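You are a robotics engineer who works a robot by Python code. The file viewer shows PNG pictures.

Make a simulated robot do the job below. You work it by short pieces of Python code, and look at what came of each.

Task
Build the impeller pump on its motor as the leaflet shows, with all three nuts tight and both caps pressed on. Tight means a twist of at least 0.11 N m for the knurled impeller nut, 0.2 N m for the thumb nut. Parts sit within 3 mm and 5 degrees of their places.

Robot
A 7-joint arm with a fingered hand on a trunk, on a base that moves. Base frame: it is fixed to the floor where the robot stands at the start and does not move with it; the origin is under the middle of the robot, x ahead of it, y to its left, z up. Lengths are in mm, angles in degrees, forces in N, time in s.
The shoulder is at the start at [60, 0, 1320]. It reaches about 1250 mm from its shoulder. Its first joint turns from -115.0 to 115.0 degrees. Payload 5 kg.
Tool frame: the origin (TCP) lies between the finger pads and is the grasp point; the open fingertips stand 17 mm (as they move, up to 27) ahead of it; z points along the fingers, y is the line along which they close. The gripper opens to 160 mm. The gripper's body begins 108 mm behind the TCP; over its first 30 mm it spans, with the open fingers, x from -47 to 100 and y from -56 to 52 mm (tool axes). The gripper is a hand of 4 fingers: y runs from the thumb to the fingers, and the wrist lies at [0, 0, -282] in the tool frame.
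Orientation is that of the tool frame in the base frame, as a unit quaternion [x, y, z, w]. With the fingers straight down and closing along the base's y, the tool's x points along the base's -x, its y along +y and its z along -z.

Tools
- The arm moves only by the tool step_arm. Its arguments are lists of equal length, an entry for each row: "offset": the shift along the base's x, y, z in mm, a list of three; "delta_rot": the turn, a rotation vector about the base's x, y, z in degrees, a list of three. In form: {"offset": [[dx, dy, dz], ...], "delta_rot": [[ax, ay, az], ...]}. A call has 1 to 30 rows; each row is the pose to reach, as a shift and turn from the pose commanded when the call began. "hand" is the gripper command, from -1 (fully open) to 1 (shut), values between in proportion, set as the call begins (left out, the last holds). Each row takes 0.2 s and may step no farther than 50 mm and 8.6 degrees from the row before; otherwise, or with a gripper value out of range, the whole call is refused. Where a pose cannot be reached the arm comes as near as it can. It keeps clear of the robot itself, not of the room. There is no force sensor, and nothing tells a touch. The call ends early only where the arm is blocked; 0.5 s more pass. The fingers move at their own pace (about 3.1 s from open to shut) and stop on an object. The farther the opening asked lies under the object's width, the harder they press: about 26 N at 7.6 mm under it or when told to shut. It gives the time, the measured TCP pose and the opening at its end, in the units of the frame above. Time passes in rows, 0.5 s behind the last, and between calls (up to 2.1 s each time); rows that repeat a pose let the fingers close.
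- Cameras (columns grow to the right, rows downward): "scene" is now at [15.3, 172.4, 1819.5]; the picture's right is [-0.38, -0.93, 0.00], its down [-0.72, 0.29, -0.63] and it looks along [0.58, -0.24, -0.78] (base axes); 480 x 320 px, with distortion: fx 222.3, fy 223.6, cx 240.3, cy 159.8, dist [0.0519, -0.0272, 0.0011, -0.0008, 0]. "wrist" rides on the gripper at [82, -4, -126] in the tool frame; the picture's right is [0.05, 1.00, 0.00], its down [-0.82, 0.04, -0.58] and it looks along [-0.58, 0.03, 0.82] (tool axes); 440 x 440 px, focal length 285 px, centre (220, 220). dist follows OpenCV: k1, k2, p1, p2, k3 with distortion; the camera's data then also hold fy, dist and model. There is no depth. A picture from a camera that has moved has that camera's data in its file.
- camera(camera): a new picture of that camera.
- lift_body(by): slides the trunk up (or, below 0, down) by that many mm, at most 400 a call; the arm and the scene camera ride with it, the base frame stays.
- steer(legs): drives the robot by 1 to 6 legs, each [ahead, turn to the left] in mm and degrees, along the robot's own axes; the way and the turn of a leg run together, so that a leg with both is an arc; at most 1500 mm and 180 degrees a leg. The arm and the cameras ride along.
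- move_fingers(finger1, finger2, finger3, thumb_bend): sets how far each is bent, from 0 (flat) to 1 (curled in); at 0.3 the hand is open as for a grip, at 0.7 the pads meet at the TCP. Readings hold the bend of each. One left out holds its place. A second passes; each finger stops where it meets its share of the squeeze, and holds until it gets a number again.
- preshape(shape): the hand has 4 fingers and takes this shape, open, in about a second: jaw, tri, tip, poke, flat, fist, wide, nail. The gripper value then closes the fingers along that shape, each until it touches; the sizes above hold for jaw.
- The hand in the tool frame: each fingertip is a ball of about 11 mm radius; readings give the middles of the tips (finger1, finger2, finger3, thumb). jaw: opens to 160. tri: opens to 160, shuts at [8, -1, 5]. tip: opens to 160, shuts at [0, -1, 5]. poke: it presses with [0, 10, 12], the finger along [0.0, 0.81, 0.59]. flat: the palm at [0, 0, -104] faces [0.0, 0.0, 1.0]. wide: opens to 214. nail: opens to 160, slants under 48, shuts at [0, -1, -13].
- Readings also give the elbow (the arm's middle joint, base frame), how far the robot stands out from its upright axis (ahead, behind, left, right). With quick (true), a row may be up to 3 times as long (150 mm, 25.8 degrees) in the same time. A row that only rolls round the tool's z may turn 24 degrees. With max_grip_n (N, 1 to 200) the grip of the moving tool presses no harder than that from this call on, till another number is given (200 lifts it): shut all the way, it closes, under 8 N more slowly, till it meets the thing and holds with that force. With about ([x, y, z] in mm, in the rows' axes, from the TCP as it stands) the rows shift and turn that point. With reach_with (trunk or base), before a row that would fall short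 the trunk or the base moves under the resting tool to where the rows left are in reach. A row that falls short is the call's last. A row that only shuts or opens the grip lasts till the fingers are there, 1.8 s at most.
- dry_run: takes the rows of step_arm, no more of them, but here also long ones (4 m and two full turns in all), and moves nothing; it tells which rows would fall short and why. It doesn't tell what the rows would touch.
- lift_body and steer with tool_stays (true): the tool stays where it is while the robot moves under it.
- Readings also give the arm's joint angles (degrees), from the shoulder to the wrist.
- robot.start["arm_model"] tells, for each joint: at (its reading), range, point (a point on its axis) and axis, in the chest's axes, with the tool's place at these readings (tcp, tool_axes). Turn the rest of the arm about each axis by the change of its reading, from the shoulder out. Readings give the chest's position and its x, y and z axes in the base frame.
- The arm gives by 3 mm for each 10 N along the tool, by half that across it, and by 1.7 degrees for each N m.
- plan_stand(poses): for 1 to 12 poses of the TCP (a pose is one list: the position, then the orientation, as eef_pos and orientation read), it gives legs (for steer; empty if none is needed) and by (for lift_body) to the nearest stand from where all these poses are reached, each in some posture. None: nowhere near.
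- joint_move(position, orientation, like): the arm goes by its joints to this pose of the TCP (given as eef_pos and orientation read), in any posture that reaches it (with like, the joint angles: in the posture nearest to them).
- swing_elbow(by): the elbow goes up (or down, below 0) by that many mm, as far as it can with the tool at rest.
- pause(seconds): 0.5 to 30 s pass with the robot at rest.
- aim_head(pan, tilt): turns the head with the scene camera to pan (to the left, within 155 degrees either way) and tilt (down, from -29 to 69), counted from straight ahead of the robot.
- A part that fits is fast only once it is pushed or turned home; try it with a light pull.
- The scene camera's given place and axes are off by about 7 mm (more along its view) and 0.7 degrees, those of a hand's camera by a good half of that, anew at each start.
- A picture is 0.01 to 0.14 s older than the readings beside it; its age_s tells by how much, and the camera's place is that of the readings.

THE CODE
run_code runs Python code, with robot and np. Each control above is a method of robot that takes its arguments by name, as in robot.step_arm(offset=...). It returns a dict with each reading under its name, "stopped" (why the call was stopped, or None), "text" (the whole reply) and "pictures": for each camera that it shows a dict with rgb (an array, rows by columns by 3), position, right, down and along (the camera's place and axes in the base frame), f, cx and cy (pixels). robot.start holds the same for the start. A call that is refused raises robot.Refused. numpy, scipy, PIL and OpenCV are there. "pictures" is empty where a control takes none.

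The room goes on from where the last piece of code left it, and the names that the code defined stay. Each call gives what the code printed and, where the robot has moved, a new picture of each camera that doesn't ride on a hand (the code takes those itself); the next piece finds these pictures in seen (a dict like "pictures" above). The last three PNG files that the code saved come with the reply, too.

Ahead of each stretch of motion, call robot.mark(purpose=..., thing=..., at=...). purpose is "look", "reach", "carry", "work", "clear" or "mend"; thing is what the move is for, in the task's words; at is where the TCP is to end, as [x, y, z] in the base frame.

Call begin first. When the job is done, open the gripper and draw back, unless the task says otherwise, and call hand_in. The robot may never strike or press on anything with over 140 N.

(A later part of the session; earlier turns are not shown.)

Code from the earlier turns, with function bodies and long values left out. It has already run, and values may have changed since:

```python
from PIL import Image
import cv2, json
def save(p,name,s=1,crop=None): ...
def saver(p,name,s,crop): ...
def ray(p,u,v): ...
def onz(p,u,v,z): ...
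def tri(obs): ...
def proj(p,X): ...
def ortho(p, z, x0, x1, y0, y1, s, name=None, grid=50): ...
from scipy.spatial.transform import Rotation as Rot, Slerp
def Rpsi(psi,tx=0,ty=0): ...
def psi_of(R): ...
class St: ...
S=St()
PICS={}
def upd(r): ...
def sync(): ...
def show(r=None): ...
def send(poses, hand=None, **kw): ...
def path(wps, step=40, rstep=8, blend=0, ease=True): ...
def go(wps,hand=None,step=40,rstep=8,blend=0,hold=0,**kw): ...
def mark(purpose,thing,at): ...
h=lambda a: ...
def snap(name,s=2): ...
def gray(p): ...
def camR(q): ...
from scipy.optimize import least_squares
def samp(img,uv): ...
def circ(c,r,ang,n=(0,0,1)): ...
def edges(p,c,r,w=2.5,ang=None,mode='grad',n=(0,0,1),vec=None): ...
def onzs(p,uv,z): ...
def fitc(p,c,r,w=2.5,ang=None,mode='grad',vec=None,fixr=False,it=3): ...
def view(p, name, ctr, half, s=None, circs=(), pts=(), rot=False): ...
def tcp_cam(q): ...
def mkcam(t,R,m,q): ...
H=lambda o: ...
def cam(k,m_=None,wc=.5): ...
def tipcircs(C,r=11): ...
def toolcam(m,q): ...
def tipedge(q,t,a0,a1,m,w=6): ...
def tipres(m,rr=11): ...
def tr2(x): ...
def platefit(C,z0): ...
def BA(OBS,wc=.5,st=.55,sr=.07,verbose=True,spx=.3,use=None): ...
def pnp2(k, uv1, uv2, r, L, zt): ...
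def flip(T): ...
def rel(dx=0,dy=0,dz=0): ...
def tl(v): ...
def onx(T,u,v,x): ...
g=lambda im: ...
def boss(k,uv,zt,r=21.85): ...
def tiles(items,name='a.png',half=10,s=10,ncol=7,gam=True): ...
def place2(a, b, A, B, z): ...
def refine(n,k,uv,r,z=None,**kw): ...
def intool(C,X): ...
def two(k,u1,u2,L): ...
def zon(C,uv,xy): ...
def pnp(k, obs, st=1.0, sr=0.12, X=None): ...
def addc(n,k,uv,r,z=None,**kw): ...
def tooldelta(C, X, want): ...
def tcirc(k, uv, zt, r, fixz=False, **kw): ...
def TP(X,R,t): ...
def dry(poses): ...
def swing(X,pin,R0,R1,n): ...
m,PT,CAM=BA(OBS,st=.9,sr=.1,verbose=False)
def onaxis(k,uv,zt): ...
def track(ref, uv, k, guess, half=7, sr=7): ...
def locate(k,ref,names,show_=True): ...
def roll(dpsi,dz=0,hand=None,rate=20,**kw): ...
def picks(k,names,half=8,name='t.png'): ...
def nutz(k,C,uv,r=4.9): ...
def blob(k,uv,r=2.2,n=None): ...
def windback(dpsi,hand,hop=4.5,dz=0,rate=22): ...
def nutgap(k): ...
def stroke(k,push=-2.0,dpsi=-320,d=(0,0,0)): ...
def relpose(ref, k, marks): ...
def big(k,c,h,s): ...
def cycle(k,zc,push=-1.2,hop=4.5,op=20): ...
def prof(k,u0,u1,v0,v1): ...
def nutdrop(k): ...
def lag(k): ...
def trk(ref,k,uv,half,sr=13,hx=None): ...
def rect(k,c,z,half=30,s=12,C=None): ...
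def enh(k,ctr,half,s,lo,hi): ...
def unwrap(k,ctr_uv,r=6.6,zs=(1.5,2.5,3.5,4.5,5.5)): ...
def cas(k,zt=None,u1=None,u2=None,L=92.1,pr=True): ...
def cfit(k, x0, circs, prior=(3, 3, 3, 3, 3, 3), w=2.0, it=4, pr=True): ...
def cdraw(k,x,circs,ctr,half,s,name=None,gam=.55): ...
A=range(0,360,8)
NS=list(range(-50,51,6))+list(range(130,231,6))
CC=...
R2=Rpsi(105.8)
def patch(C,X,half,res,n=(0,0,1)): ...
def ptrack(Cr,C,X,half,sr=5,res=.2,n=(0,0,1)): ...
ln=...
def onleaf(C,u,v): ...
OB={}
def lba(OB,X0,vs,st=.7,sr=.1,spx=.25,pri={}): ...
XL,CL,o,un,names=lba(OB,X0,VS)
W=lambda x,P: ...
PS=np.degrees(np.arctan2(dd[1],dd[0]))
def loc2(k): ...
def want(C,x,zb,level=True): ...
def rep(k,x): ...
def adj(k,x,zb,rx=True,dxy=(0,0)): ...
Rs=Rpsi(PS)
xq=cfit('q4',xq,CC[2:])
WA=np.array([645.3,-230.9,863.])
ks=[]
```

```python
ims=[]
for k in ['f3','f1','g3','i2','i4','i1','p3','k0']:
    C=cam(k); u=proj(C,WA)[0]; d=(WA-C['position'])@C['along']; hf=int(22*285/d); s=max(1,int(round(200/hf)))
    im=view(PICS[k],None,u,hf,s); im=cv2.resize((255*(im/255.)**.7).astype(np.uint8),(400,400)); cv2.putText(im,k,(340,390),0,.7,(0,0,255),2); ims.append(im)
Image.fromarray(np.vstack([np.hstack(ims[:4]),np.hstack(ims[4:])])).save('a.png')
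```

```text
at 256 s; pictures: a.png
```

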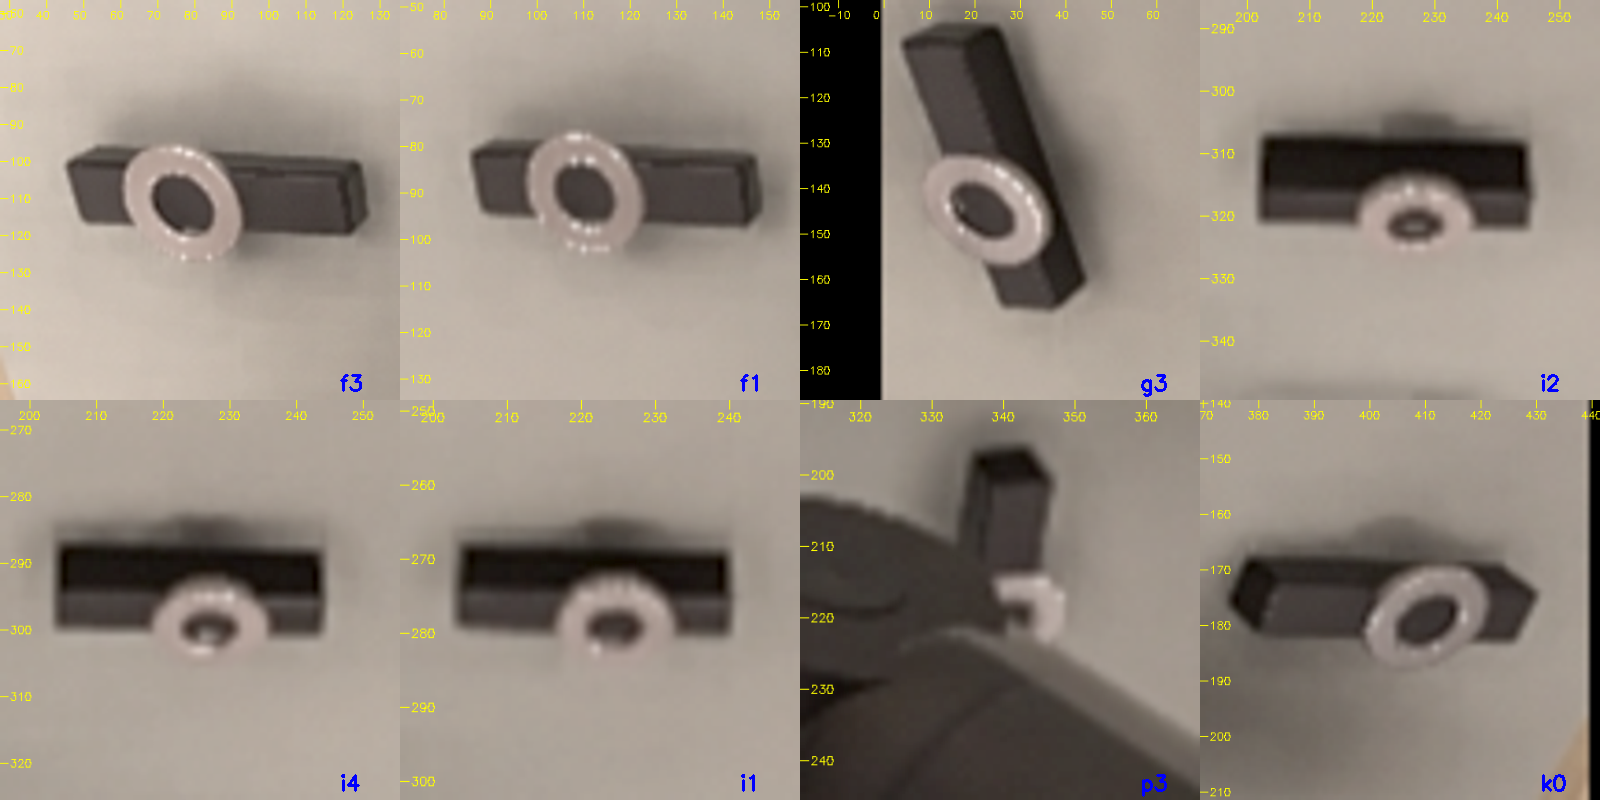

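```python
ob={'f3':(77.2,111.2),'f1':(110.3,90.2),'g3':(22.5,143.7),'i2':(227,321.2),'i4':(227.2,299.5),'i1':(224.5,279.2),'k0':(412.2,179)}
WA,e=tri([(cam(k),*u) for k,u in ob.items()]); print(WA,e)
for k in ['f3','f1','g3','k0']:
    C=cam(k); c=onz(C,*ob[k],WA[2]); print(k,np.round(c,1),[np.round(v,2) for v in fitc(C,c,3.2,w=2)[:3]],[np.round(v,2) for v in fitc(C,c,6,w=2)[:3]])
print('bar top corners',[np.round(onz(cam('f3'),*u,WA[2]-1.6),1) for u in [(45.5,100.5),(50.5,116.5),(118.5,103.5),(123,120)]])
print([np.round(onz(cam('i2'),*u,WA[2]-1.6),1) for u in [(201.7,315),(201.7,321),(245.5,316.3),(245.5,322.2)]], onz(cam('i2'),202,307,856.3))
WB,e=tri([(cam('o0'),122.7,278.5),(CAM['p5'],*OB['wB']['p5'])]); print(WB,e)
for k in ['o0','o1','o3','k0','k3']:
    C=cam(k); u=proj(C,[817.5,-182.3,857.9])[0]; c,r,e,_=fitc(C,[817.5,-182.3,857.9],6,w=3); print(k,u,np.round(c,1),r,e)
```

```text
[ 644.17 -230.63  865.47] [0.2, 0.7, 1.5, 0.8, 0.4, 0.5, 1.4]
f3 [ 644.3 -230.8  865.5] [array([ 644.23, -231.2 ,  865.47]), np.float64(3.23), np.float64(0.04)] [array([ 644.21, -231.14,  865.47]), np.float64(6.01), np.float64(0.05)]
f1 [ 644.2 -229.9  865.5] [array([ 644.13, -230.01,  865.47]), np.float64(3.17), np.float64(0.05)] [array([ 644.15, -229.88,  865.47]), np.float64(5.98), np.float64(0.1)]
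g3 [ 645.9 -230.8  865.5] [array([ 645.12, -230.43,  865.47]), np.float64(3.23), np.float64(0.04)] [array([ 645.09, -230.53,  865.47]), np.float64(5.97), np.float64(0.07)]
k0 [ 642.6 -231.2  865.5] [array([ 643.5 , -230.67,  865.47]), np.float64(3.2), np.float64(0.07)] [array([ 643.66, -230.82,  865.47]), np.float64(6.1), np.float64(0.14)]
bar top corners [array([ 631.7, -231.3,  863.9]), array([ 633.6, -237.1,  863.9]), array([ 659. , -223.1,  863.9]), array([ 661.6, -229. ,  863.9])]
[array([ 661.2, -230.7,  863.9]), array([ 659.4, -224.5,  863.9]), array([ 633.3, -238.6,  863.9]), array([ 630.9, -232.5,  863.9])] [ 660.92 -229.11  856.3 ]
[ 817.57 -182.43  857.33] [0.4, 0.4]
o0 [122.65 279.81] [ 818.1 -182.9  857.9] 5.966933604452229 0.13758745624621913
o1 [118.74 298.48] [ 818.2 -183.3  857.9] 6.102467037102964 0.14128926194730063
o3 [129.85 273.33] [ 818.3 -183.2  857.9] 4.694582123032553 0.12237059877848697
k0 [113.17 159.73] [ 818.4 -181.8  857.9] 5.911184741821936 0.0919262707961784
k3 [106.57 167.63] [ 818.2 -182.7  857.9] 5.897098436044195 0.12672449225967217
at 256 s; pictures: none, as the robot has not moved
```

```python
T=toolcam(m,PICS['n4'])
for nm,u in [('thumb distal joint',(114,205)),('thumb big joint',(13,258)),('finger distal',(328,217)),('finger mid',(407,271))]:
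    for x in (9,12,15,18):
        o,d=ray(T,*u); P=o+d*(x-o[0])/d[0]; print(nm,x,np.round(P,1),'depth %.0f'%((P-o)@T['along']))
save(PICS['n4'],'a.png',2)
# leaflet plane from the local map
print(XL['lg'],XL['ls2'])
for k in ['o0','o1','o3','k0']:
    save(PICS[k],'b.png',2)
save(PICS['o1'],'b.png',2)
```

```text
thumb distal joint 9 [  9.  -48.9 -16.4] depth 128
thumb distal joint 12 [ 12.  -47.1 -20.9] depth 123
thumb distal joint 15 [ 15.  -45.3 -25.5] depth 118
thumb distal joint 18 [ 18.  -43.4 -30. ] depth 112
thumb big joint 9 [  9.  -72.8 -52.3] depth 98
thumb big joint 12 [ 12.  -70.  -55.4] depth 94
thumb big joint 15 [ 15.  -67.1 -58.4] depth 90
thumb big joint 18 [ 18.  -64.3 -61.4] depth 86
finger distal 9 [  9.   48.2 -18.7] depth 129
finger distal 12 [ 12.   46.  -23.1] depth 124
finger distal 15 [ 15.   43.7 -27.6] depth 119
finger distal 18 [ 18.   41.5 -32. ] depth 113
finger mid 9 [  9.   66.9 -51.5] depth 103
finger mid 12 [ 12.   63.9 -54.6] depth 99
finger mid 15 [ 15.   60.9 -57.7] depth 95
finger mid 18 [ 18.   57.8 -60.7] depth 90
[ 944.27 -408.31  871.23] [ 929.99 -363.09  872.95]
at 256 s; pictures: a.png, b.png
```

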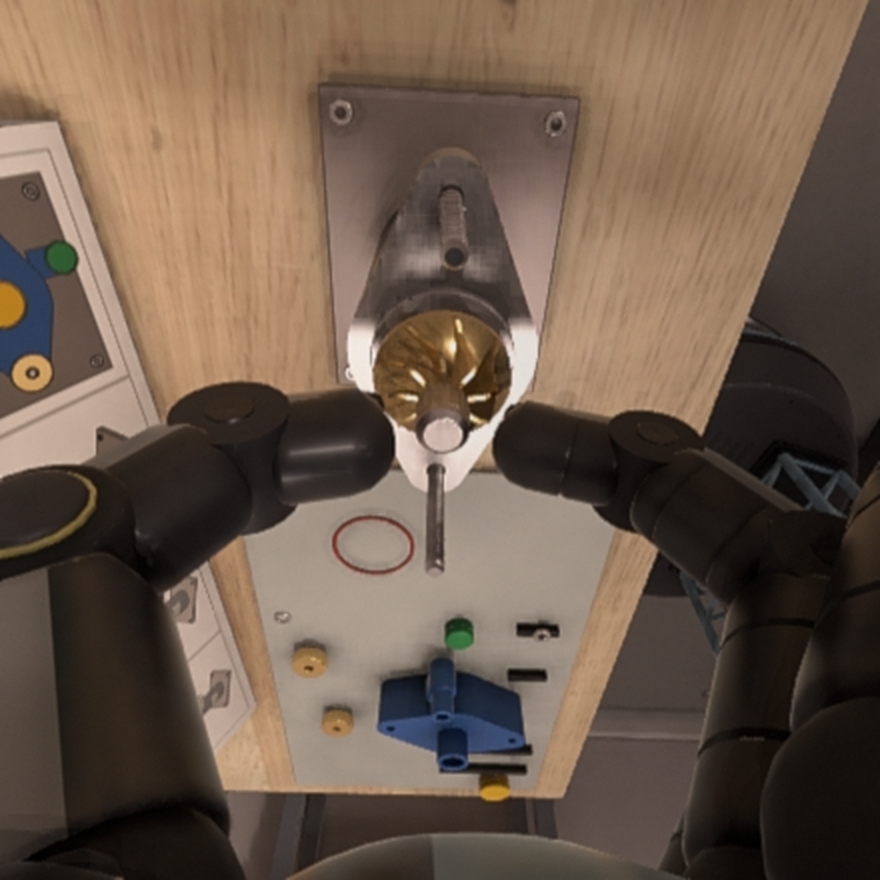

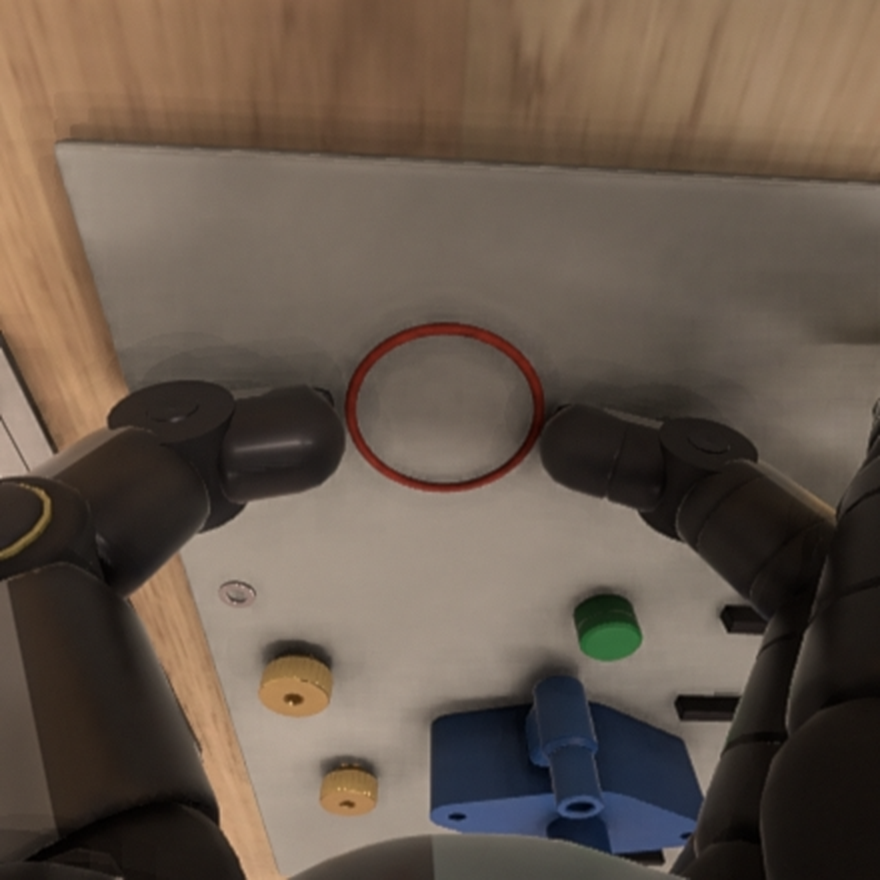

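```python
for k,us in [('o0',[(0,120),(41,227.5),(67.5,300),(106,364)])]:
    print([np.round(onz(cam(k),*u,852.3),1) for u in us],[round((onz(cam(k),*u,852.3)-[818,-182.7,852.3])@[.948,.319,0],1) for u in us])
WB=np.array([818.1,-182.7,857.9]); R3=Rpsi(148)
mark('clear','blue casing',[792,-452,1025])
go([(rel(dz=2),S.cR)],hand=H(24),max_grip_n=200)
go([(np.array([791,-451,1026]),Rpsi(105.8))],step=14)
snap('q5')
```

```text
[array([ 891.8, -272.9,  852.3]), array([ 874. , -207.7,  852.3]), array([ 856. , -138.7,  852.3]), array([817.7, -49.9, 852.3])] [np.float64(41.2), np.float64(45.1), np.float64(50.1), np.float64(42.1)]
t 256.4 pos [792.4, -454.0, 998.5] psi 105.8 z-axis [ 0.03 -0.04 -1.  ] err [ 1.1 -2.8  0.7] open 14.9 nail stop None
   tips [[30.5, 94.3, 3.7], [-0.2, 17.5, -12.4], [-29.5, 103.4, 2.3], [-0.3, -20.2, -13.3]] bend [0.27, 0.72, 0.19, 0.56] j [72.2, 72.5, 63.8, 86.8, 108.0, -64.6, -8.7]
t 257.8 pos [792.1, -452.1, 1028.1] psi 105.8 z-axis [ 0. -0. -1.] err [ 1.1 -1.1  2.1] open 24.5 nail stop None
   tips [[30.7, 123.7, -14.8], [-0.8, 23.2, -12.0], [-29.9, 122.2, -12.4], [-0.1, -25.3, -14.5]] bend [0.02, 0.69, 0.03, 0.54] j [72.1, 71.4, 65.5, 84.7, 112.0, -68.7, -11.4]
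at 258 s; pictures: scene, w_q5.png
```

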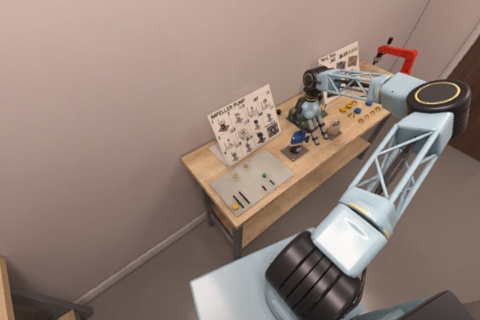

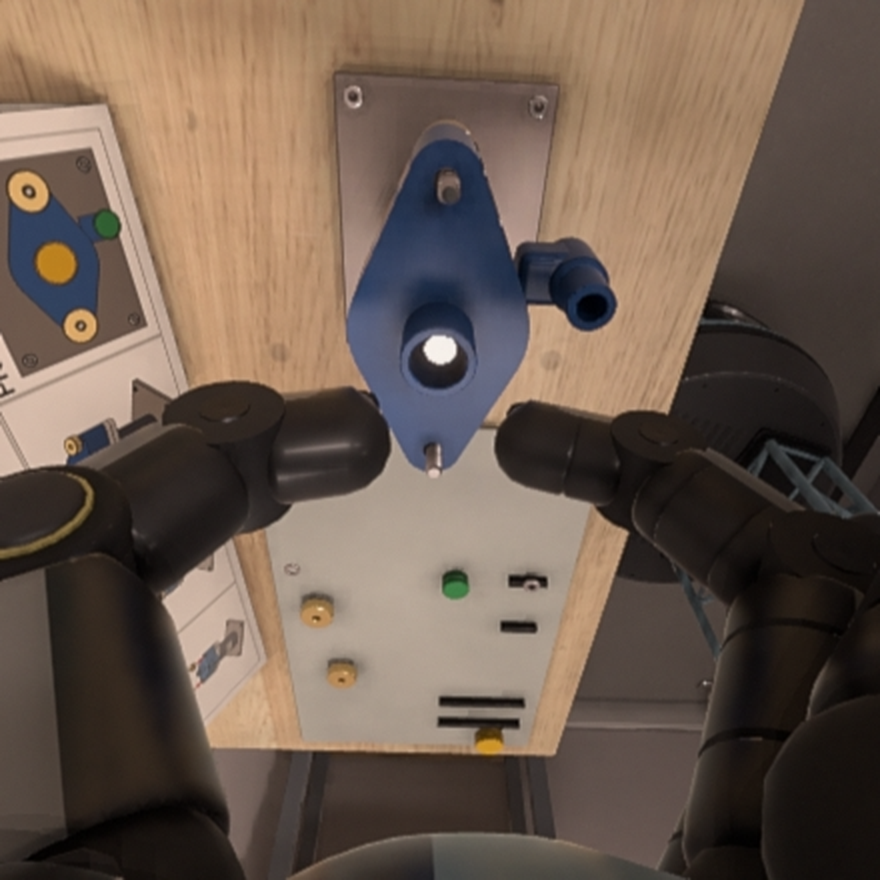

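```python
mark('reach','washer',[WB[0],WB[1],856.5])
go([(np.array([785,-370,1024]),Rpsi(112)),(np.array([811,-195,915]),R3),(np.array([WB[0]-1.5,WB[1]+1.2,890]),R3),(np.array([WB[0]-1.5,WB[1]+1.2,867]),R3)],hand=H(14),blend=15,step=28,max_grip_n=200); S.psi=148
snap('r0')
im=view(PICS['r0'],None,(220,200),40,11); Image.fromarray((255*(im/255.)**.6).astype(np.uint8)).save('a.png')
```

```text
t 261.1 pos [818.5, -184.9, 867.0] psi 147.8 z-axis [-0. -0. -1.] err [ 1.9 -3.4  0. ] open 14.5 nail stop None
   tips [[29.3, 125.2, -15.1], [-0.5, 16.8, -12.2], [-30.4, 122.9, -12.8], [0.1, -19.9, -14.4]] bend [0.01, 0.72, 0.02, 0.57] j [56.5, 81.3, 60.5, 97.9, 95.5, -59.9, -20.2]
at 261 s; pictures: scene, w_r0.png, a.png
```

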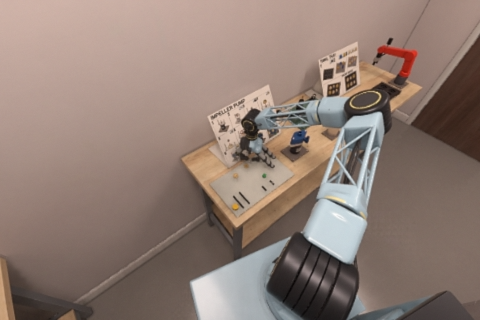

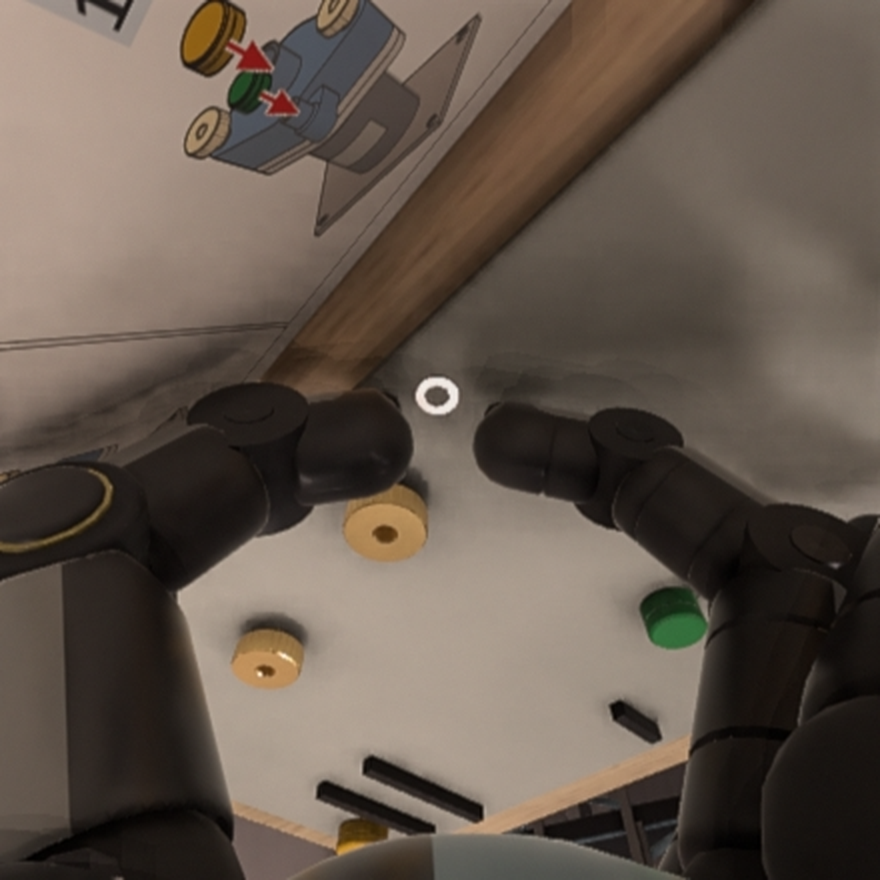

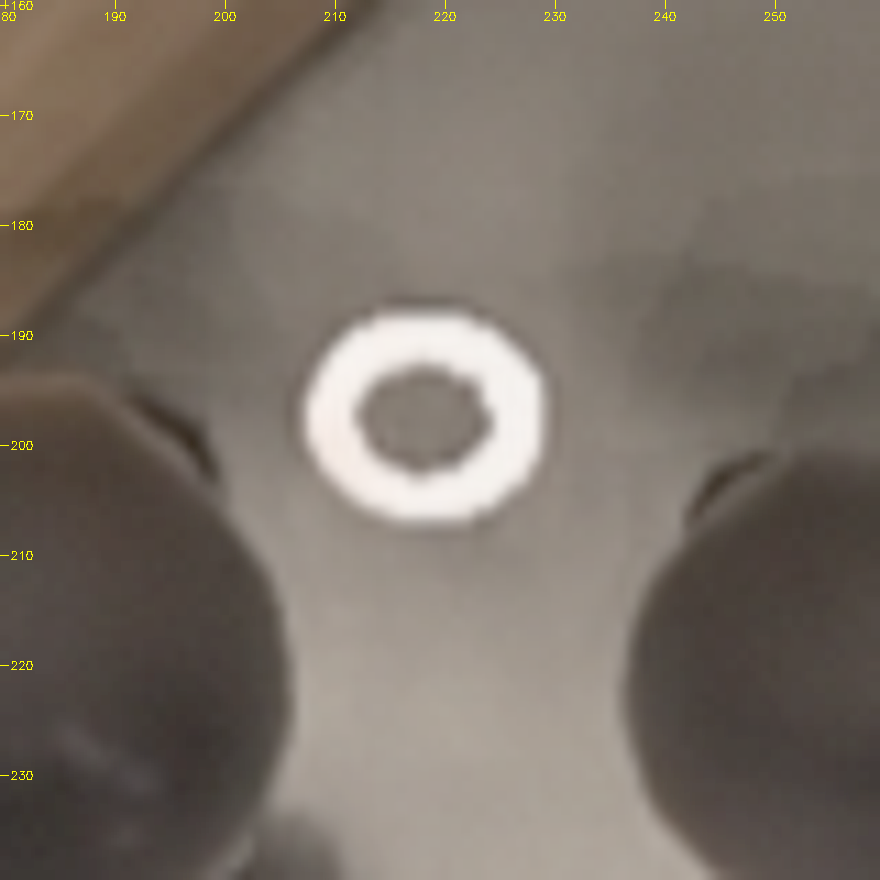

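```python
print(cam('r0')['tcp'],S.p)
for zt in (9.1,): print(tcirc('r0',(218.2,197.5),zt,6,fixz=True),tcirc('r0',(218.2,197.5),zt,3.2,fixz=True))
print(onaxis('r0',(199,203),1),onaxis('r0',(242,207),1))
```

```text
[ 818.2  -184.08  866.77] [ 818.5 -184.9  867. ]
(array([-0.05, -1.49,  9.1 ]), np.float64(5.93), 0.06, array([218.2 , 197.62])) (array([-0.09, -1.59,  9.1 ]), np.float64(3.26), 0.06, array([218.03, 197.68]))
[  1.06 -11.55   1.  ] [-0.26 11.08  1.  ]
at 261 s; pictures: none, as the robot has not moved
```

```python
p=tl([0,-1.1,0])
go([(np.array([p[0],p[1],860]),R3),(np.array([p[0],p[1],855.0]),R3)],step=5)
snap('r1',0); print(tcirc('r1',(220,208),-1.3,6,fixz=True),tcirc('r1',(220,208),-1.3,3.2,fixz=True), cam('r1')['tcp'])
im=view(PICS['r1'],None,(220,205),40,11); Image.fromarray((255*(im/255.)**.6).astype(np.uint8)).save('a.png')
```

```text
t 262.4 pos [820.0, -182.6, 856.2] psi 147.8 z-axis [-0. -0. -1.] err [ 2.8 -2.   1.2] open 14.5 nail stop None
   tips [[29.3, 125.2, -15.1], [-0.5, 16.8, -12.2], [-30.4, 122.9, -12.8], [0.1, -19.9, -14.4]] bend [0.01, 0.72, 0.02, 0.57] j [56.0, 81.9, 59.8, 97.4, 94.9, -59.3, -20.0]
(array([-0.72,  0.45, -1.3 ]), np.float64(5.97), 0.06, array([221.82, 209.26])) (array([-0.81,  0.37, -1.3 ]), np.float64(3.26), 0.07, array([221.65, 209.4 ])) [ 819.33 -182.26  856.16]
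at 262 s; pictures: scene, a.png
```

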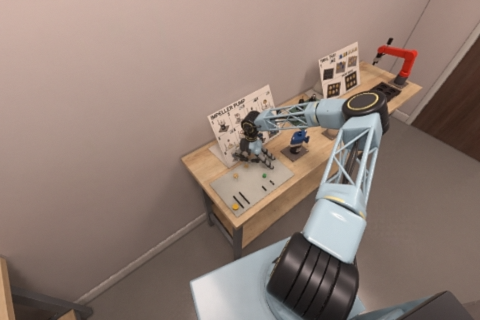

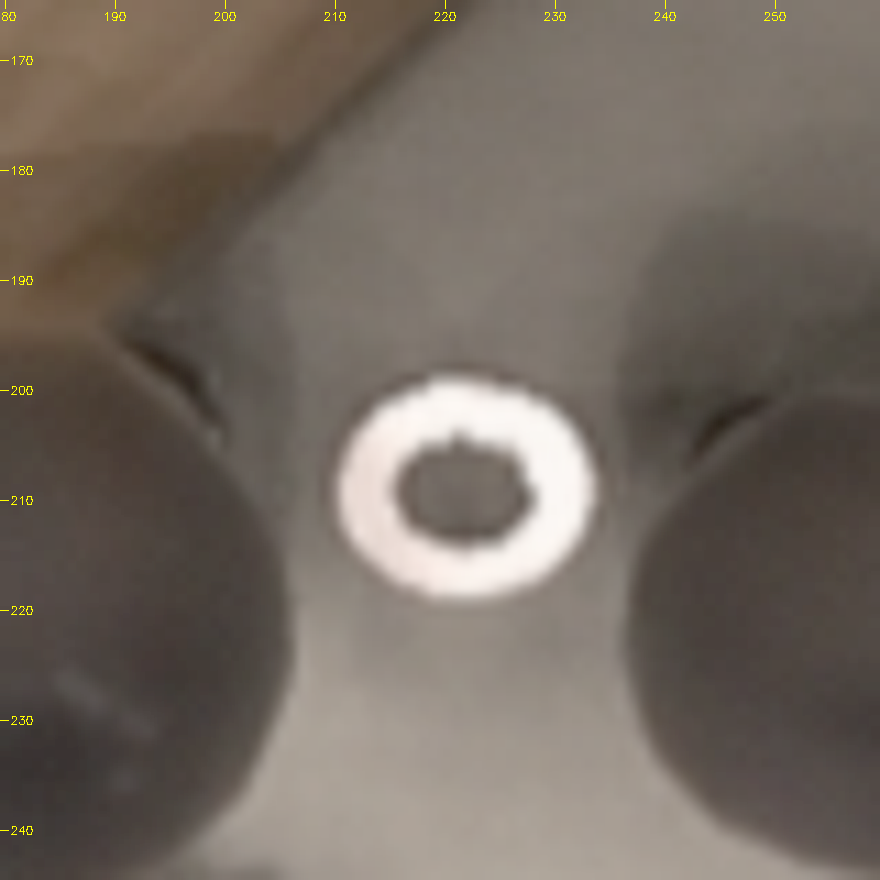

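```python
go([(rel(dz=-0.4),R3)],hand=1,max_grip_n=5,hold=2)
snap('r2',0)
mark('carry','washer',[780.5,-409,988])
go([(rel(dz=22),R3)],step=8)
snap('r3',0); print(tcirc('r3',(220,208),-1.3,3.25,fixz=True))
im=np.hstack([view(PICS[k],None,(220,205),32,11) for k in ('r2','r3')]); Image.fromarray((255*(im/255.)**.6).astype(np.uint8)).save('a.png')
```

```text
t 264.3 pos [818.4, -183.3, 856.9] psi 147.8 z-axis [-0.01 -0.02 -1.  ] err [ 1.2 -2.7  2.3] open 0.0 nail stop None
   tips [[30.0, 111.9, -4.1], [-0.1, 8.0, -13.4], [-29.9, 112.6, -5.5], [0.1, -11.9, -14.2]] bend [0.12, 0.76, 0.12, 0.86] j [55.5, 81.7, 59.6, 97.3, 94.9, -60.0, -19.6]
t 265.8 pos [819.1, -180.0, 878.0] psi 148.0 z-axis [ 0. -0. -1.] err [1.9 0.6 1.4] open 0.0 nail stop None
   tips [[30.3, 100.1, 2.1], [-0.1, 8.0, -13.4], [-29.8, 100.6, 2.1], [0.1, -11.9, -14.2]] bend [0.23, 0.76, 0.23, 0.86] j [56.4, 80.3, 60.9, 98.4, 96.3, -60.1, -20.0]
(array([ 1.19, -0.81, -1.3 ]), np.float64(2.24), 0.11, array([219.58, 206.07]))
at 266 s; pictures: scene, a.png
```

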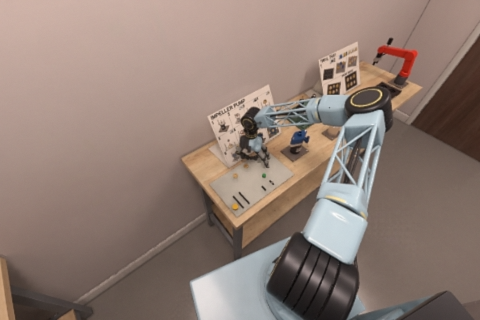

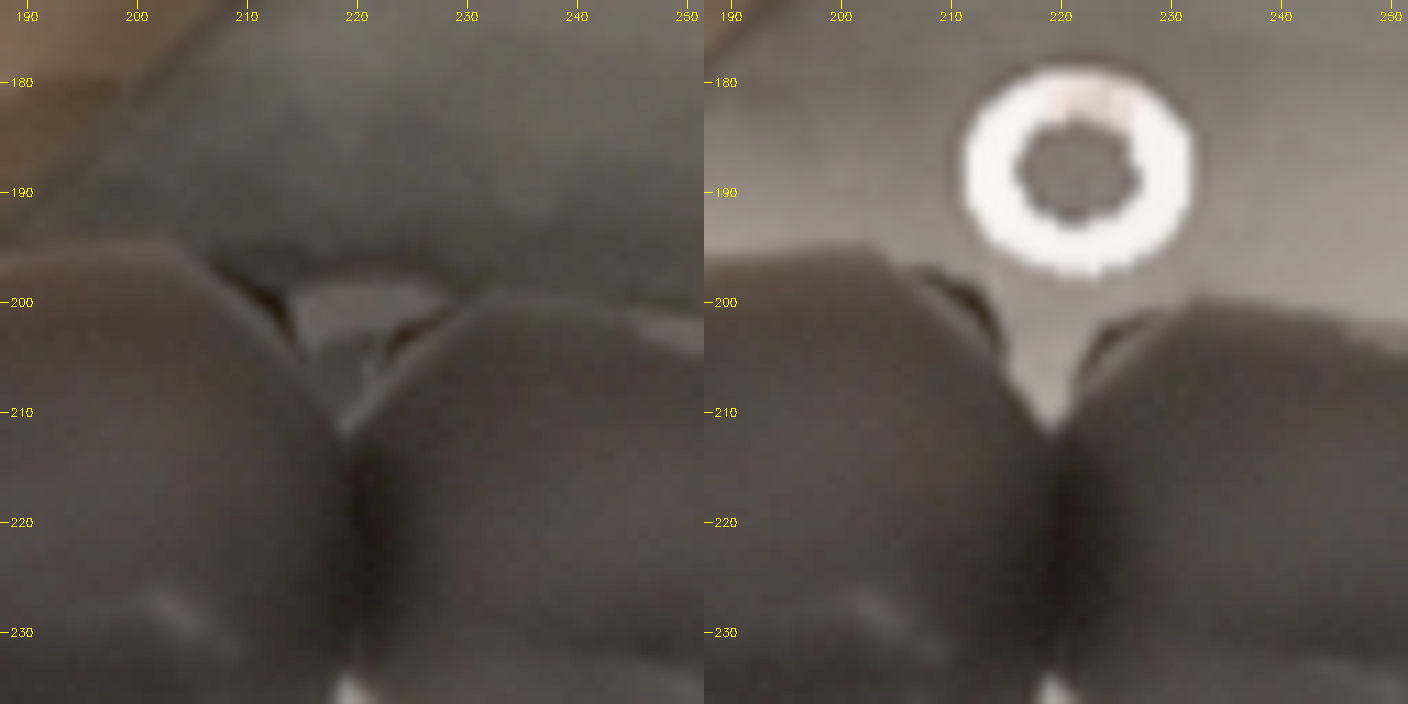

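```python
mark('mend','washer',[WB[0],WB[1],855])
print(tcirc('r3',(221.5,188),20,6,fixz=True))
go([(rel(dz=-6),R3)],hand=H(14),max_grip_n=200,step=2)
p=S.cp+R3.apply([-0.5,0.3,0])
go([(np.array([p[0],p[1],858]),R3),(np.array([p[0],p[1],852.8]),R3)],step=5)
snap('r4',0); print(tcirc('r4',(220,209),-2.3,6,fixz=True), cam('r4')['tcp'])
im=np.hstack([view(PICS[k],None,(220,205),32,11) for k in ('r1','r4')]); Image.fromarray((255*(im/255.)**.6).astype(np.uint8)).save('a.png')
```

```text
(array([-0.26,  0.42, 20.  ]), np.float64(6.0), 0.06, array([221.53, 188.35]))
t 267.1 pos [818.8, -182.1, 872.7] psi 148.0 z-axis [-0. -0. -1.] err [ 1.6 -1.5  2.1] open 13.2 nail stop None
   tips [[29.9, 124.9, -15.2], [0.4, 17.0, -10.7], [-30.2, 120.8, -12.2], [-0.1, -19.8, -13.8]] bend [0.01, 0.72, 0.03, 0.57] j [56.3, 80.6, 60.5, 98.2, 96.0, -59.8, -20.1]
t 268.6 pos [818.3, -182.8, 854.1] psi 148.0 z-axis [-0.   -0.01 -1.  ] err [ 1.7 -2.2  1.3] open 13.6 nail stop None
   tips [[29.9, 124.9, -15.2], [-0.4, 17.3, -11.5], [-30.1, 121.4, -12.9], [-0.1, -19.8, -13.8]] bend [0.01, 0.72, 0.03, 0.57] j [55.8, 81.7, 59.3, 97.4, 95.1, -59.0, -19.9]
(array([-0.53, -1.39, -2.3 ]), np.float64(5.98), 0.05, array([218.3 , 209.87])) [ 818.41 -182.45  854.67]
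at 269 s; pictures: scene, a.png
```

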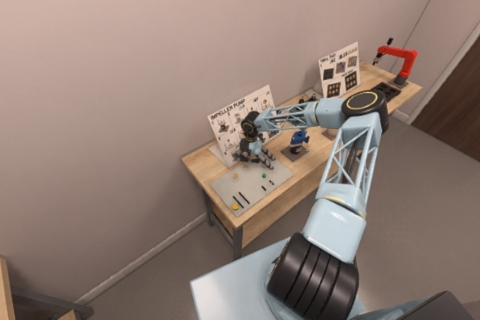

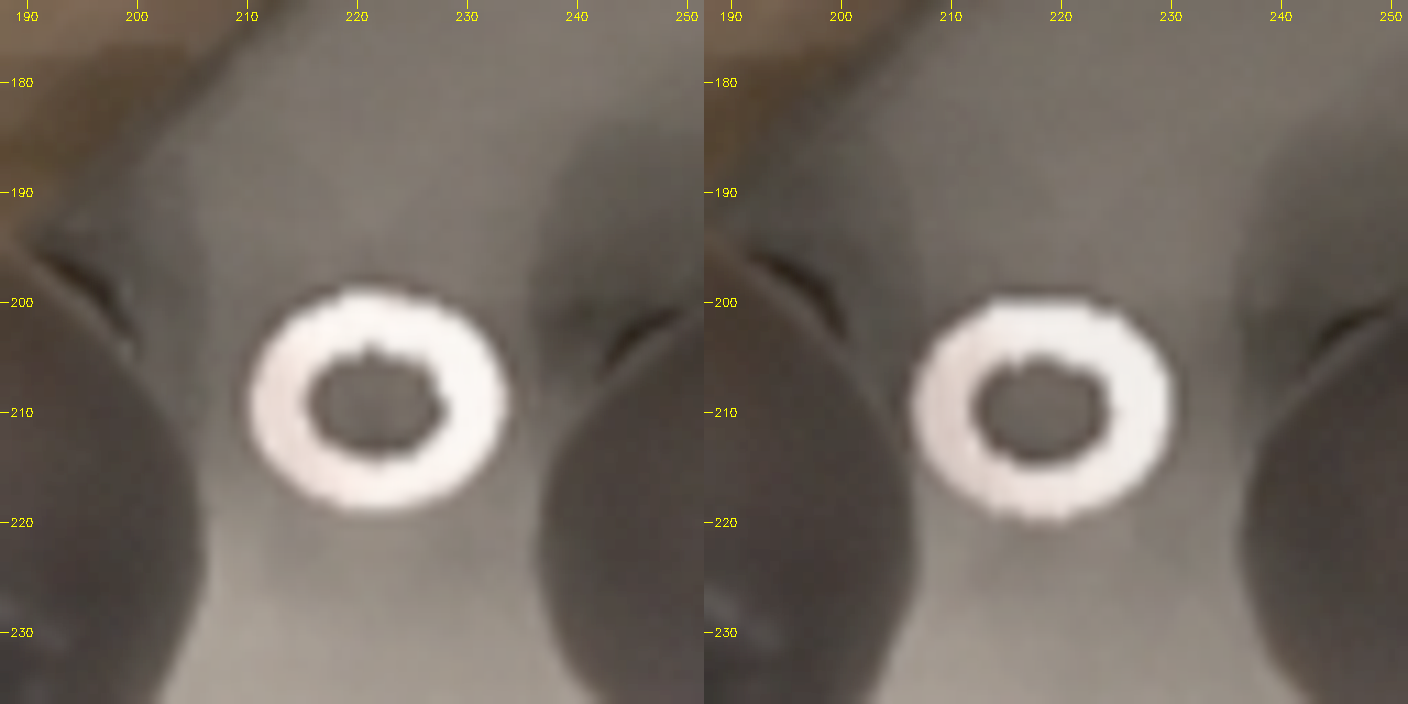

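```python
def relp(ref,k,pts,half=10,pr=True):
    C=CAM[ref] if ref in CAM else cam(ref); C2=cam(k); P=[];U=[]
    for X,hf,nn in pts:
        u,v=ptrack(C,C2,X,hf,n=nn,sr=5,res=.1)
        if v>.85: P.append(X);U.append(u)
    P=np.array(P);U=np.array(U)
    mk=lambda d:mkcam(C['tcp']+d[:3],Rot.from_rotvec(np.radians(d[3:]))*C['R'],m,PICS[k])
    o=least_squares(lambda d:((proj(mk(d),P)-U)/.1).ravel(),np.zeros(6),loss='soft_l1'); CAM[k]=mk(o.x)
    if pr: print(ref,'->',k,'d',np.round(o.x,2),'n',len(P),'res %.2f'%np.abs(proj(CAM[k],P)-U).max())
    return o.x
C=cam('r1'); up=(0,0,1)
pts=[(onz(C,*u,z),hf,up) for u,z,hf in [((193,272),869,13),((133,340),869,14),((344,320),868,13),((322,372),863,16),((213,408),863,16)]]+[(onleaf(C,*u),hf,ln) for u,hf in [((110,25),9),((100,70),8),((140,55),8),((160,120),7),((215,65),7),((140,165),7)]]
relp('r1','r4',pts); relp('r1','r2',pts); relp('r1','r0',pts);
```

```text
r1 -> r4 d [-1.3  -0.56 -2.06 -0.36  0.42  0.51] n 8 res 2.03
r1 -> r2 d [-0.47 -0.96  1.64 -1.17  0.43 -0.  ] n 7 res 2.85
r1 -> r0 d [-1.49 -1.41 11.95 -0.14 -0.2   0.05] n 7 res 3.08
at 269 s; pictures: none, as the robot has not moved
```

```python
for k in ['r0','r1','r4']: print(k,np.round(np.degrees((cam(k)['R']*R3.inv()).as_rotvec()),2))
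go([(rel(dz=-0.6),R3)],hand=1,max_grip_n=8,hold=1)
snap('r5',0)
mark('carry','washer',[780.5,-409,988])
go([(rel(dz=22),R3)],step=8)
snap('r6',0)
im=np.hstack([view(PICS[k],None,(220,205),32,11) for k in ('r5','r6')]); Image.fromarray((255*(im/255.)**.6).astype(np.uint8)).save('a.png')
```

```text
r0 [-0.08  0.1  -0.08]
r1 [-0.08  0.1  -0.18]
r4 [-0.26  0.11 -0.08]
t 269.5 pos [817.8, -183.3, 854.0] psi 148.0 z-axis [ 0. -0. -1.] err [ 1.2 -2.7  1.8] open 5.2 nail stop None
   tips [[30.3, 125.2, -13.3], [0.0, 12.0, -12.4], [-30.1, 120.5, -12.1], [0.0, -15.5, -14.2]] bend [0.02, 0.74, 0.04, 0.6] j [56.0, 81.7, 59.4, 97.5, 95.0, -58.9, -19.9]
t 270.7 pos [818.2, -181.7, 874.9] psi 148.0 z-axis [ 0. -0. -1.] err [ 1.6 -1.1  0.7] open 3.2 nail stop None
   tips [[29.9, 98.2, 2.4], [-0.3, 12.1, -10.7], [-30.1, 105.3, -0.2], [0.0, -15.5, -14.2]] bend [0.24, 0.74, 0.16, 0.86] j [56.6, 80.7, 61.0, 98.4, 95.8, -60.3, -20.1]
at 271 s; pictures: scene, a.png
```

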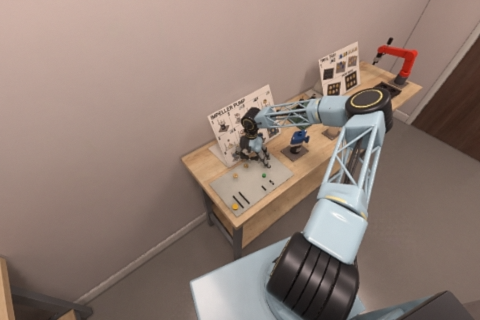

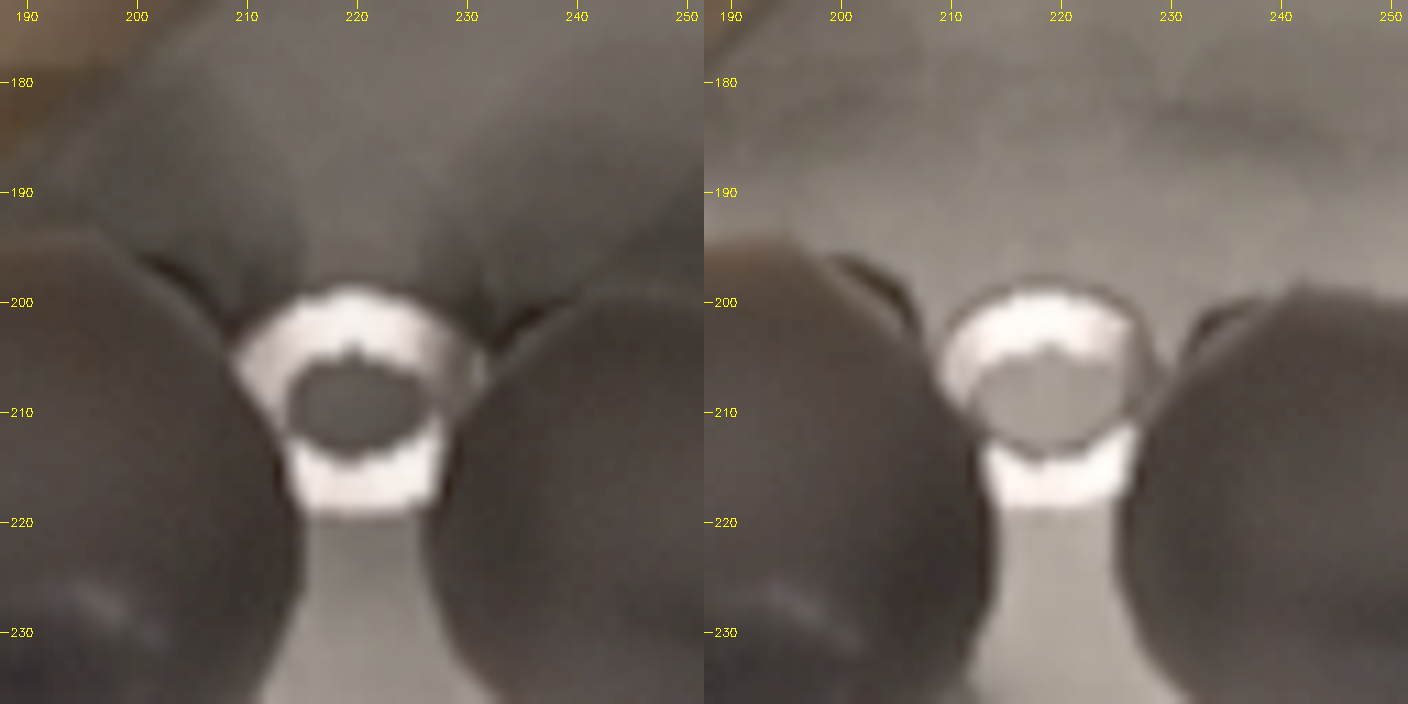

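```python
print(tcirc('r6',(219,209),-3,3.25,fixz=True,ang=NS))
sL=np.array([780.5,-409.0,994.5]); sR=np.array([806.0,-497.4,994.5])
go([(np.array([806,-205,925]),R3),(np.array([783,-345,1022]),Rpsi(112)),(np.array([sL[0]-2,sL[1]+1.5,1022]),R2),(np.array([sL[0]-2,sL[1]+1.5,1004.5]),R2)],blend=14,step=28); S.psi=105.8
snap('r7')
im=view(PICS['r7'],None,(220,200),32,14); Image.fromarray((255*(im/255.)**.6).astype(np.uint8)).save('a.png')
```

```text
(array([ 0.22, -1.24, -3.  ]), np.float64(3.32), 0.11, array([218.66, 209.41]))
t 273.8 pos [780.0, -406.3, 1004.4] psi 105.8 z-axis [ 0.  0. -1.] err [ 1.5  1.2 -0.1] open 3.2 nail stop None
   tips [[29.7, 95.9, 3.8], [-0.3, 12.1, -10.7], [-30.1, 105.3, -0.2], [0.0, -15.5, -14.2]] bend [0.26, 0.74, 0.17, 0.86] j [72.3, 71.2, 64.8, 91.2, 110.1, -65.7, -5.5]
at 274 s; pictures: scene, w_r7.png, a.png
```

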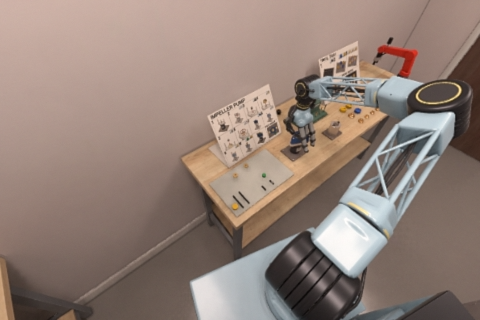

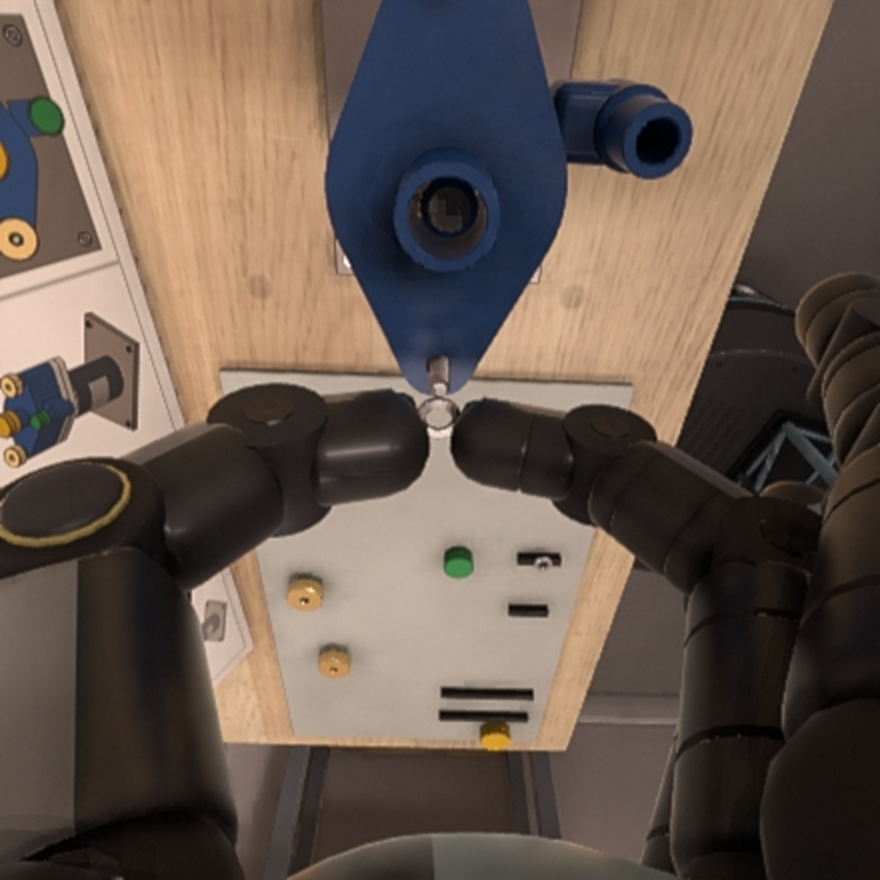

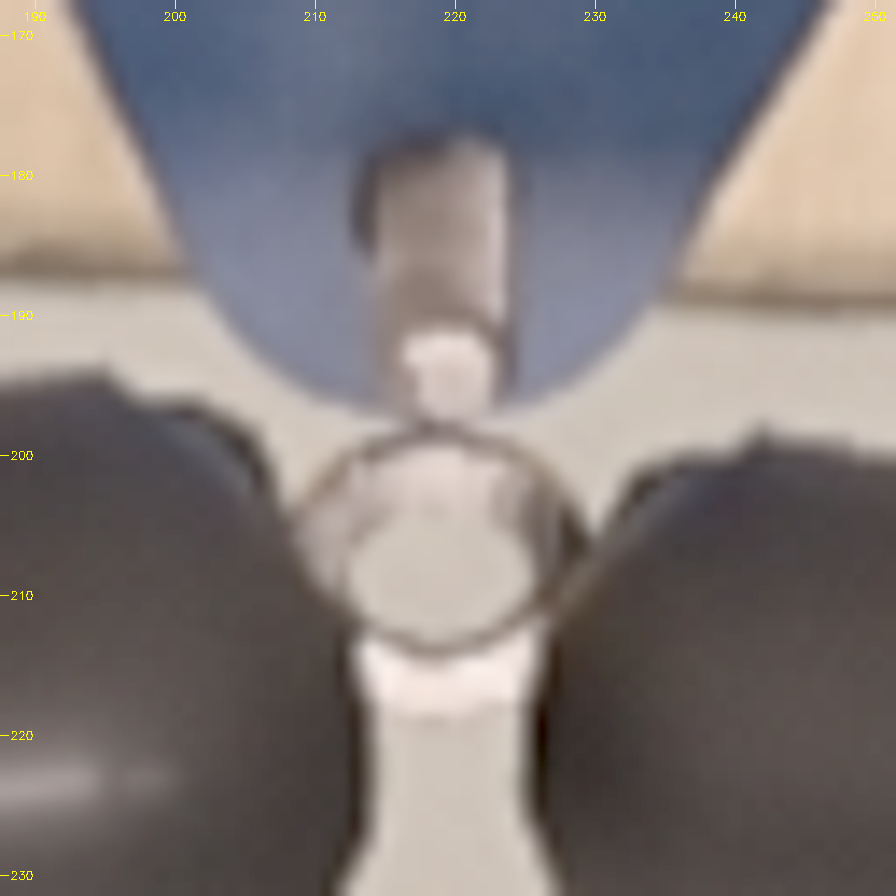

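```python
C=cam('r7'); print(C['tcp'])
def casg(k):
    C=cam(k); Rc=C['R'].inv()*Rpsi(PS); return np.r_[intool(C,[793.2,-453.3,981.8]),np.degrees(Rc.as_rotvec())]
CV=[((0,0,-20),8.5,A),((0,0,-20),11.55,A),((15.97,44.33,-12),4.62,A),((16.1,43.93,-12),7.33,A),((0,0,0),29.43,list(range(72,109,3))+list(range(-108,-71,3)))]
g0=casg('r7'); print(np.round(g0,2))
xr=cfit('r7',g0,CV+[((-46.05,0,0),10.3,range(120,241,6))],prior=(3,3,1.0,.15,.15,1),w=3)
print('stud axis from casing',np.round(W(xr,[-46.05,0,-12.7]),2))
zs=C['tcp'][2]-994.5; print('stud tip',zs,onaxis('r7',(219.4,194.0),zs), 'washer',onaxis('r7',(218.8,209.3),-3.2))
cdraw('r7',xr,CV+[((-46.05,0,0),10.3,range(120,241,6)),((-46.05,0,0),3.4,A),((-46.05,0,-12.7),1.92,A)],(255,130),100,5,'a.png');
```

```text
[ 779.67 -406.87 1004.75]
[48.4  -0.33 22.86 -0.05  0.1  -0.24]
r7 pose [48.21 -1.75 22.75 -0.03 -0.05 -0.1 ] sd [0.03 0.01 0.06 0.06 0.1  0.03] dr [ 0.   -0.1   0.09  0.02 -0.    0.14] res 0.26
stud axis from casing [ 2.17 -1.68 10.01]
stud tip 10.247538735910211 [ 1.61 -0.92 10.25] washer [ 0.43 -1.17 -3.2 ]
at 274 s; pictures: a.png
```

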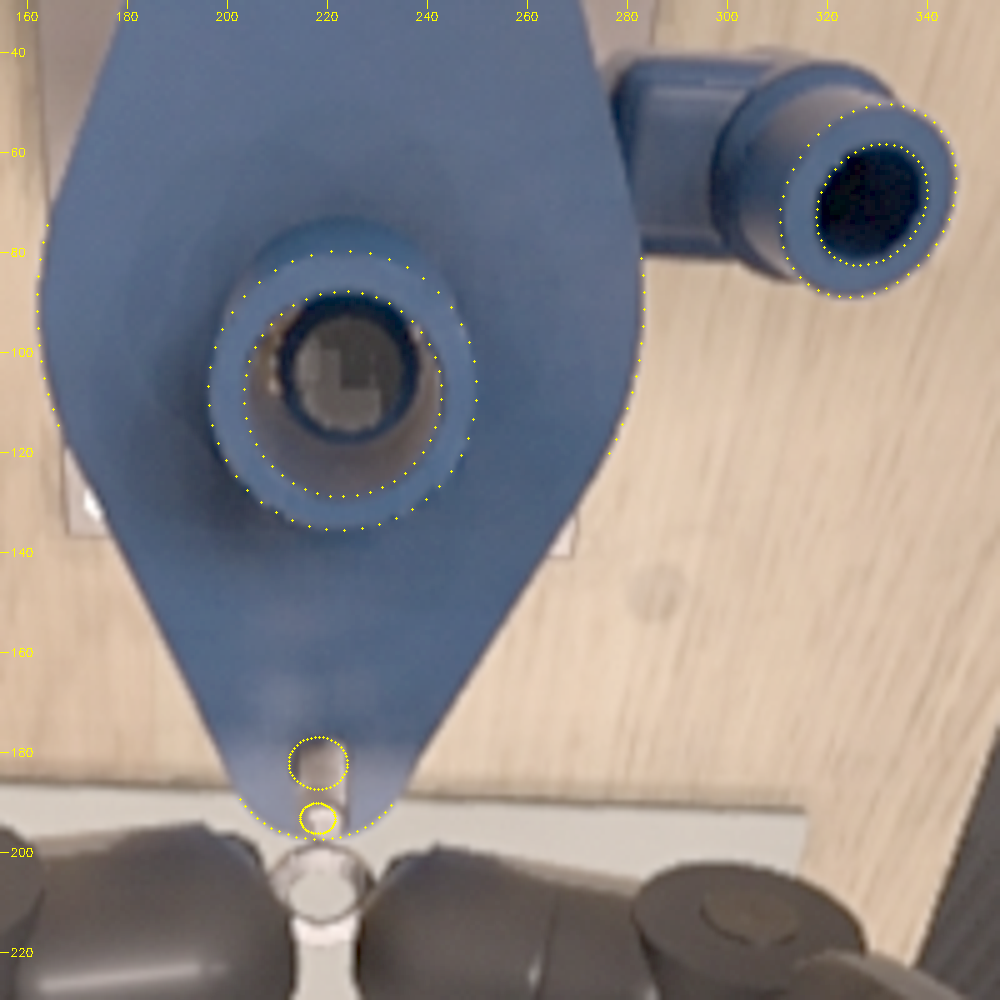

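```python
CVL=CV+[((-46.05,0,0),10.3,list(range(100,131,6))+list(range(230,261,6)))]
SLc=np.array([-46.05-.45,0.72,-12.7])
p=tl([1.1,0.2,0])
go([(np.array([p[0],p[1],1000]),R2),(np.array([p[0],p[1],995]),R2)],step=5)
snap('r8',0); xr=cfit('r8',casg('r8')+[0,-1.2,0,0,0,0],CVL,prior=(3,3,1.0,.15,.15,.3),w=3); print('stud',np.round(W(xr,SLc),2))
cdraw('r8',xr,CVL+[(SLc*[1,1,0],3.0,A),(SLc,1.92,A)],(220,200),32,14,'a.png');
```

```text
t 274.7 pos [777.6, -409.5, 996.7] psi 105.8 z-axis [ 0. -0. -1.] err [-1.  -0.9  1.7] open 3.2 nail stop None
   tips [[29.7, 95.9, 3.8], [-0.3, 12.1, -10.7], [-30.1, 105.3, -0.2], [0.0, -15.5, -14.2]] bend [0.26, 0.74, 0.17, 0.86] j [72.1, 71.8, 64.3, 90.9, 109.7, -65.3, -5.5]
r8 pose [44.49 -0.97 20.11 -1.03 -0.95 -1.16] sd [0.07 0.03 0.15 0.11 0.28 0.04] dr [ 0.18  0.2   0.21 -0.04  0.46  0.11] res 0.32
stud [-1.77  0.46  6.63]
at 275 s; pictures: scene, a.png
```

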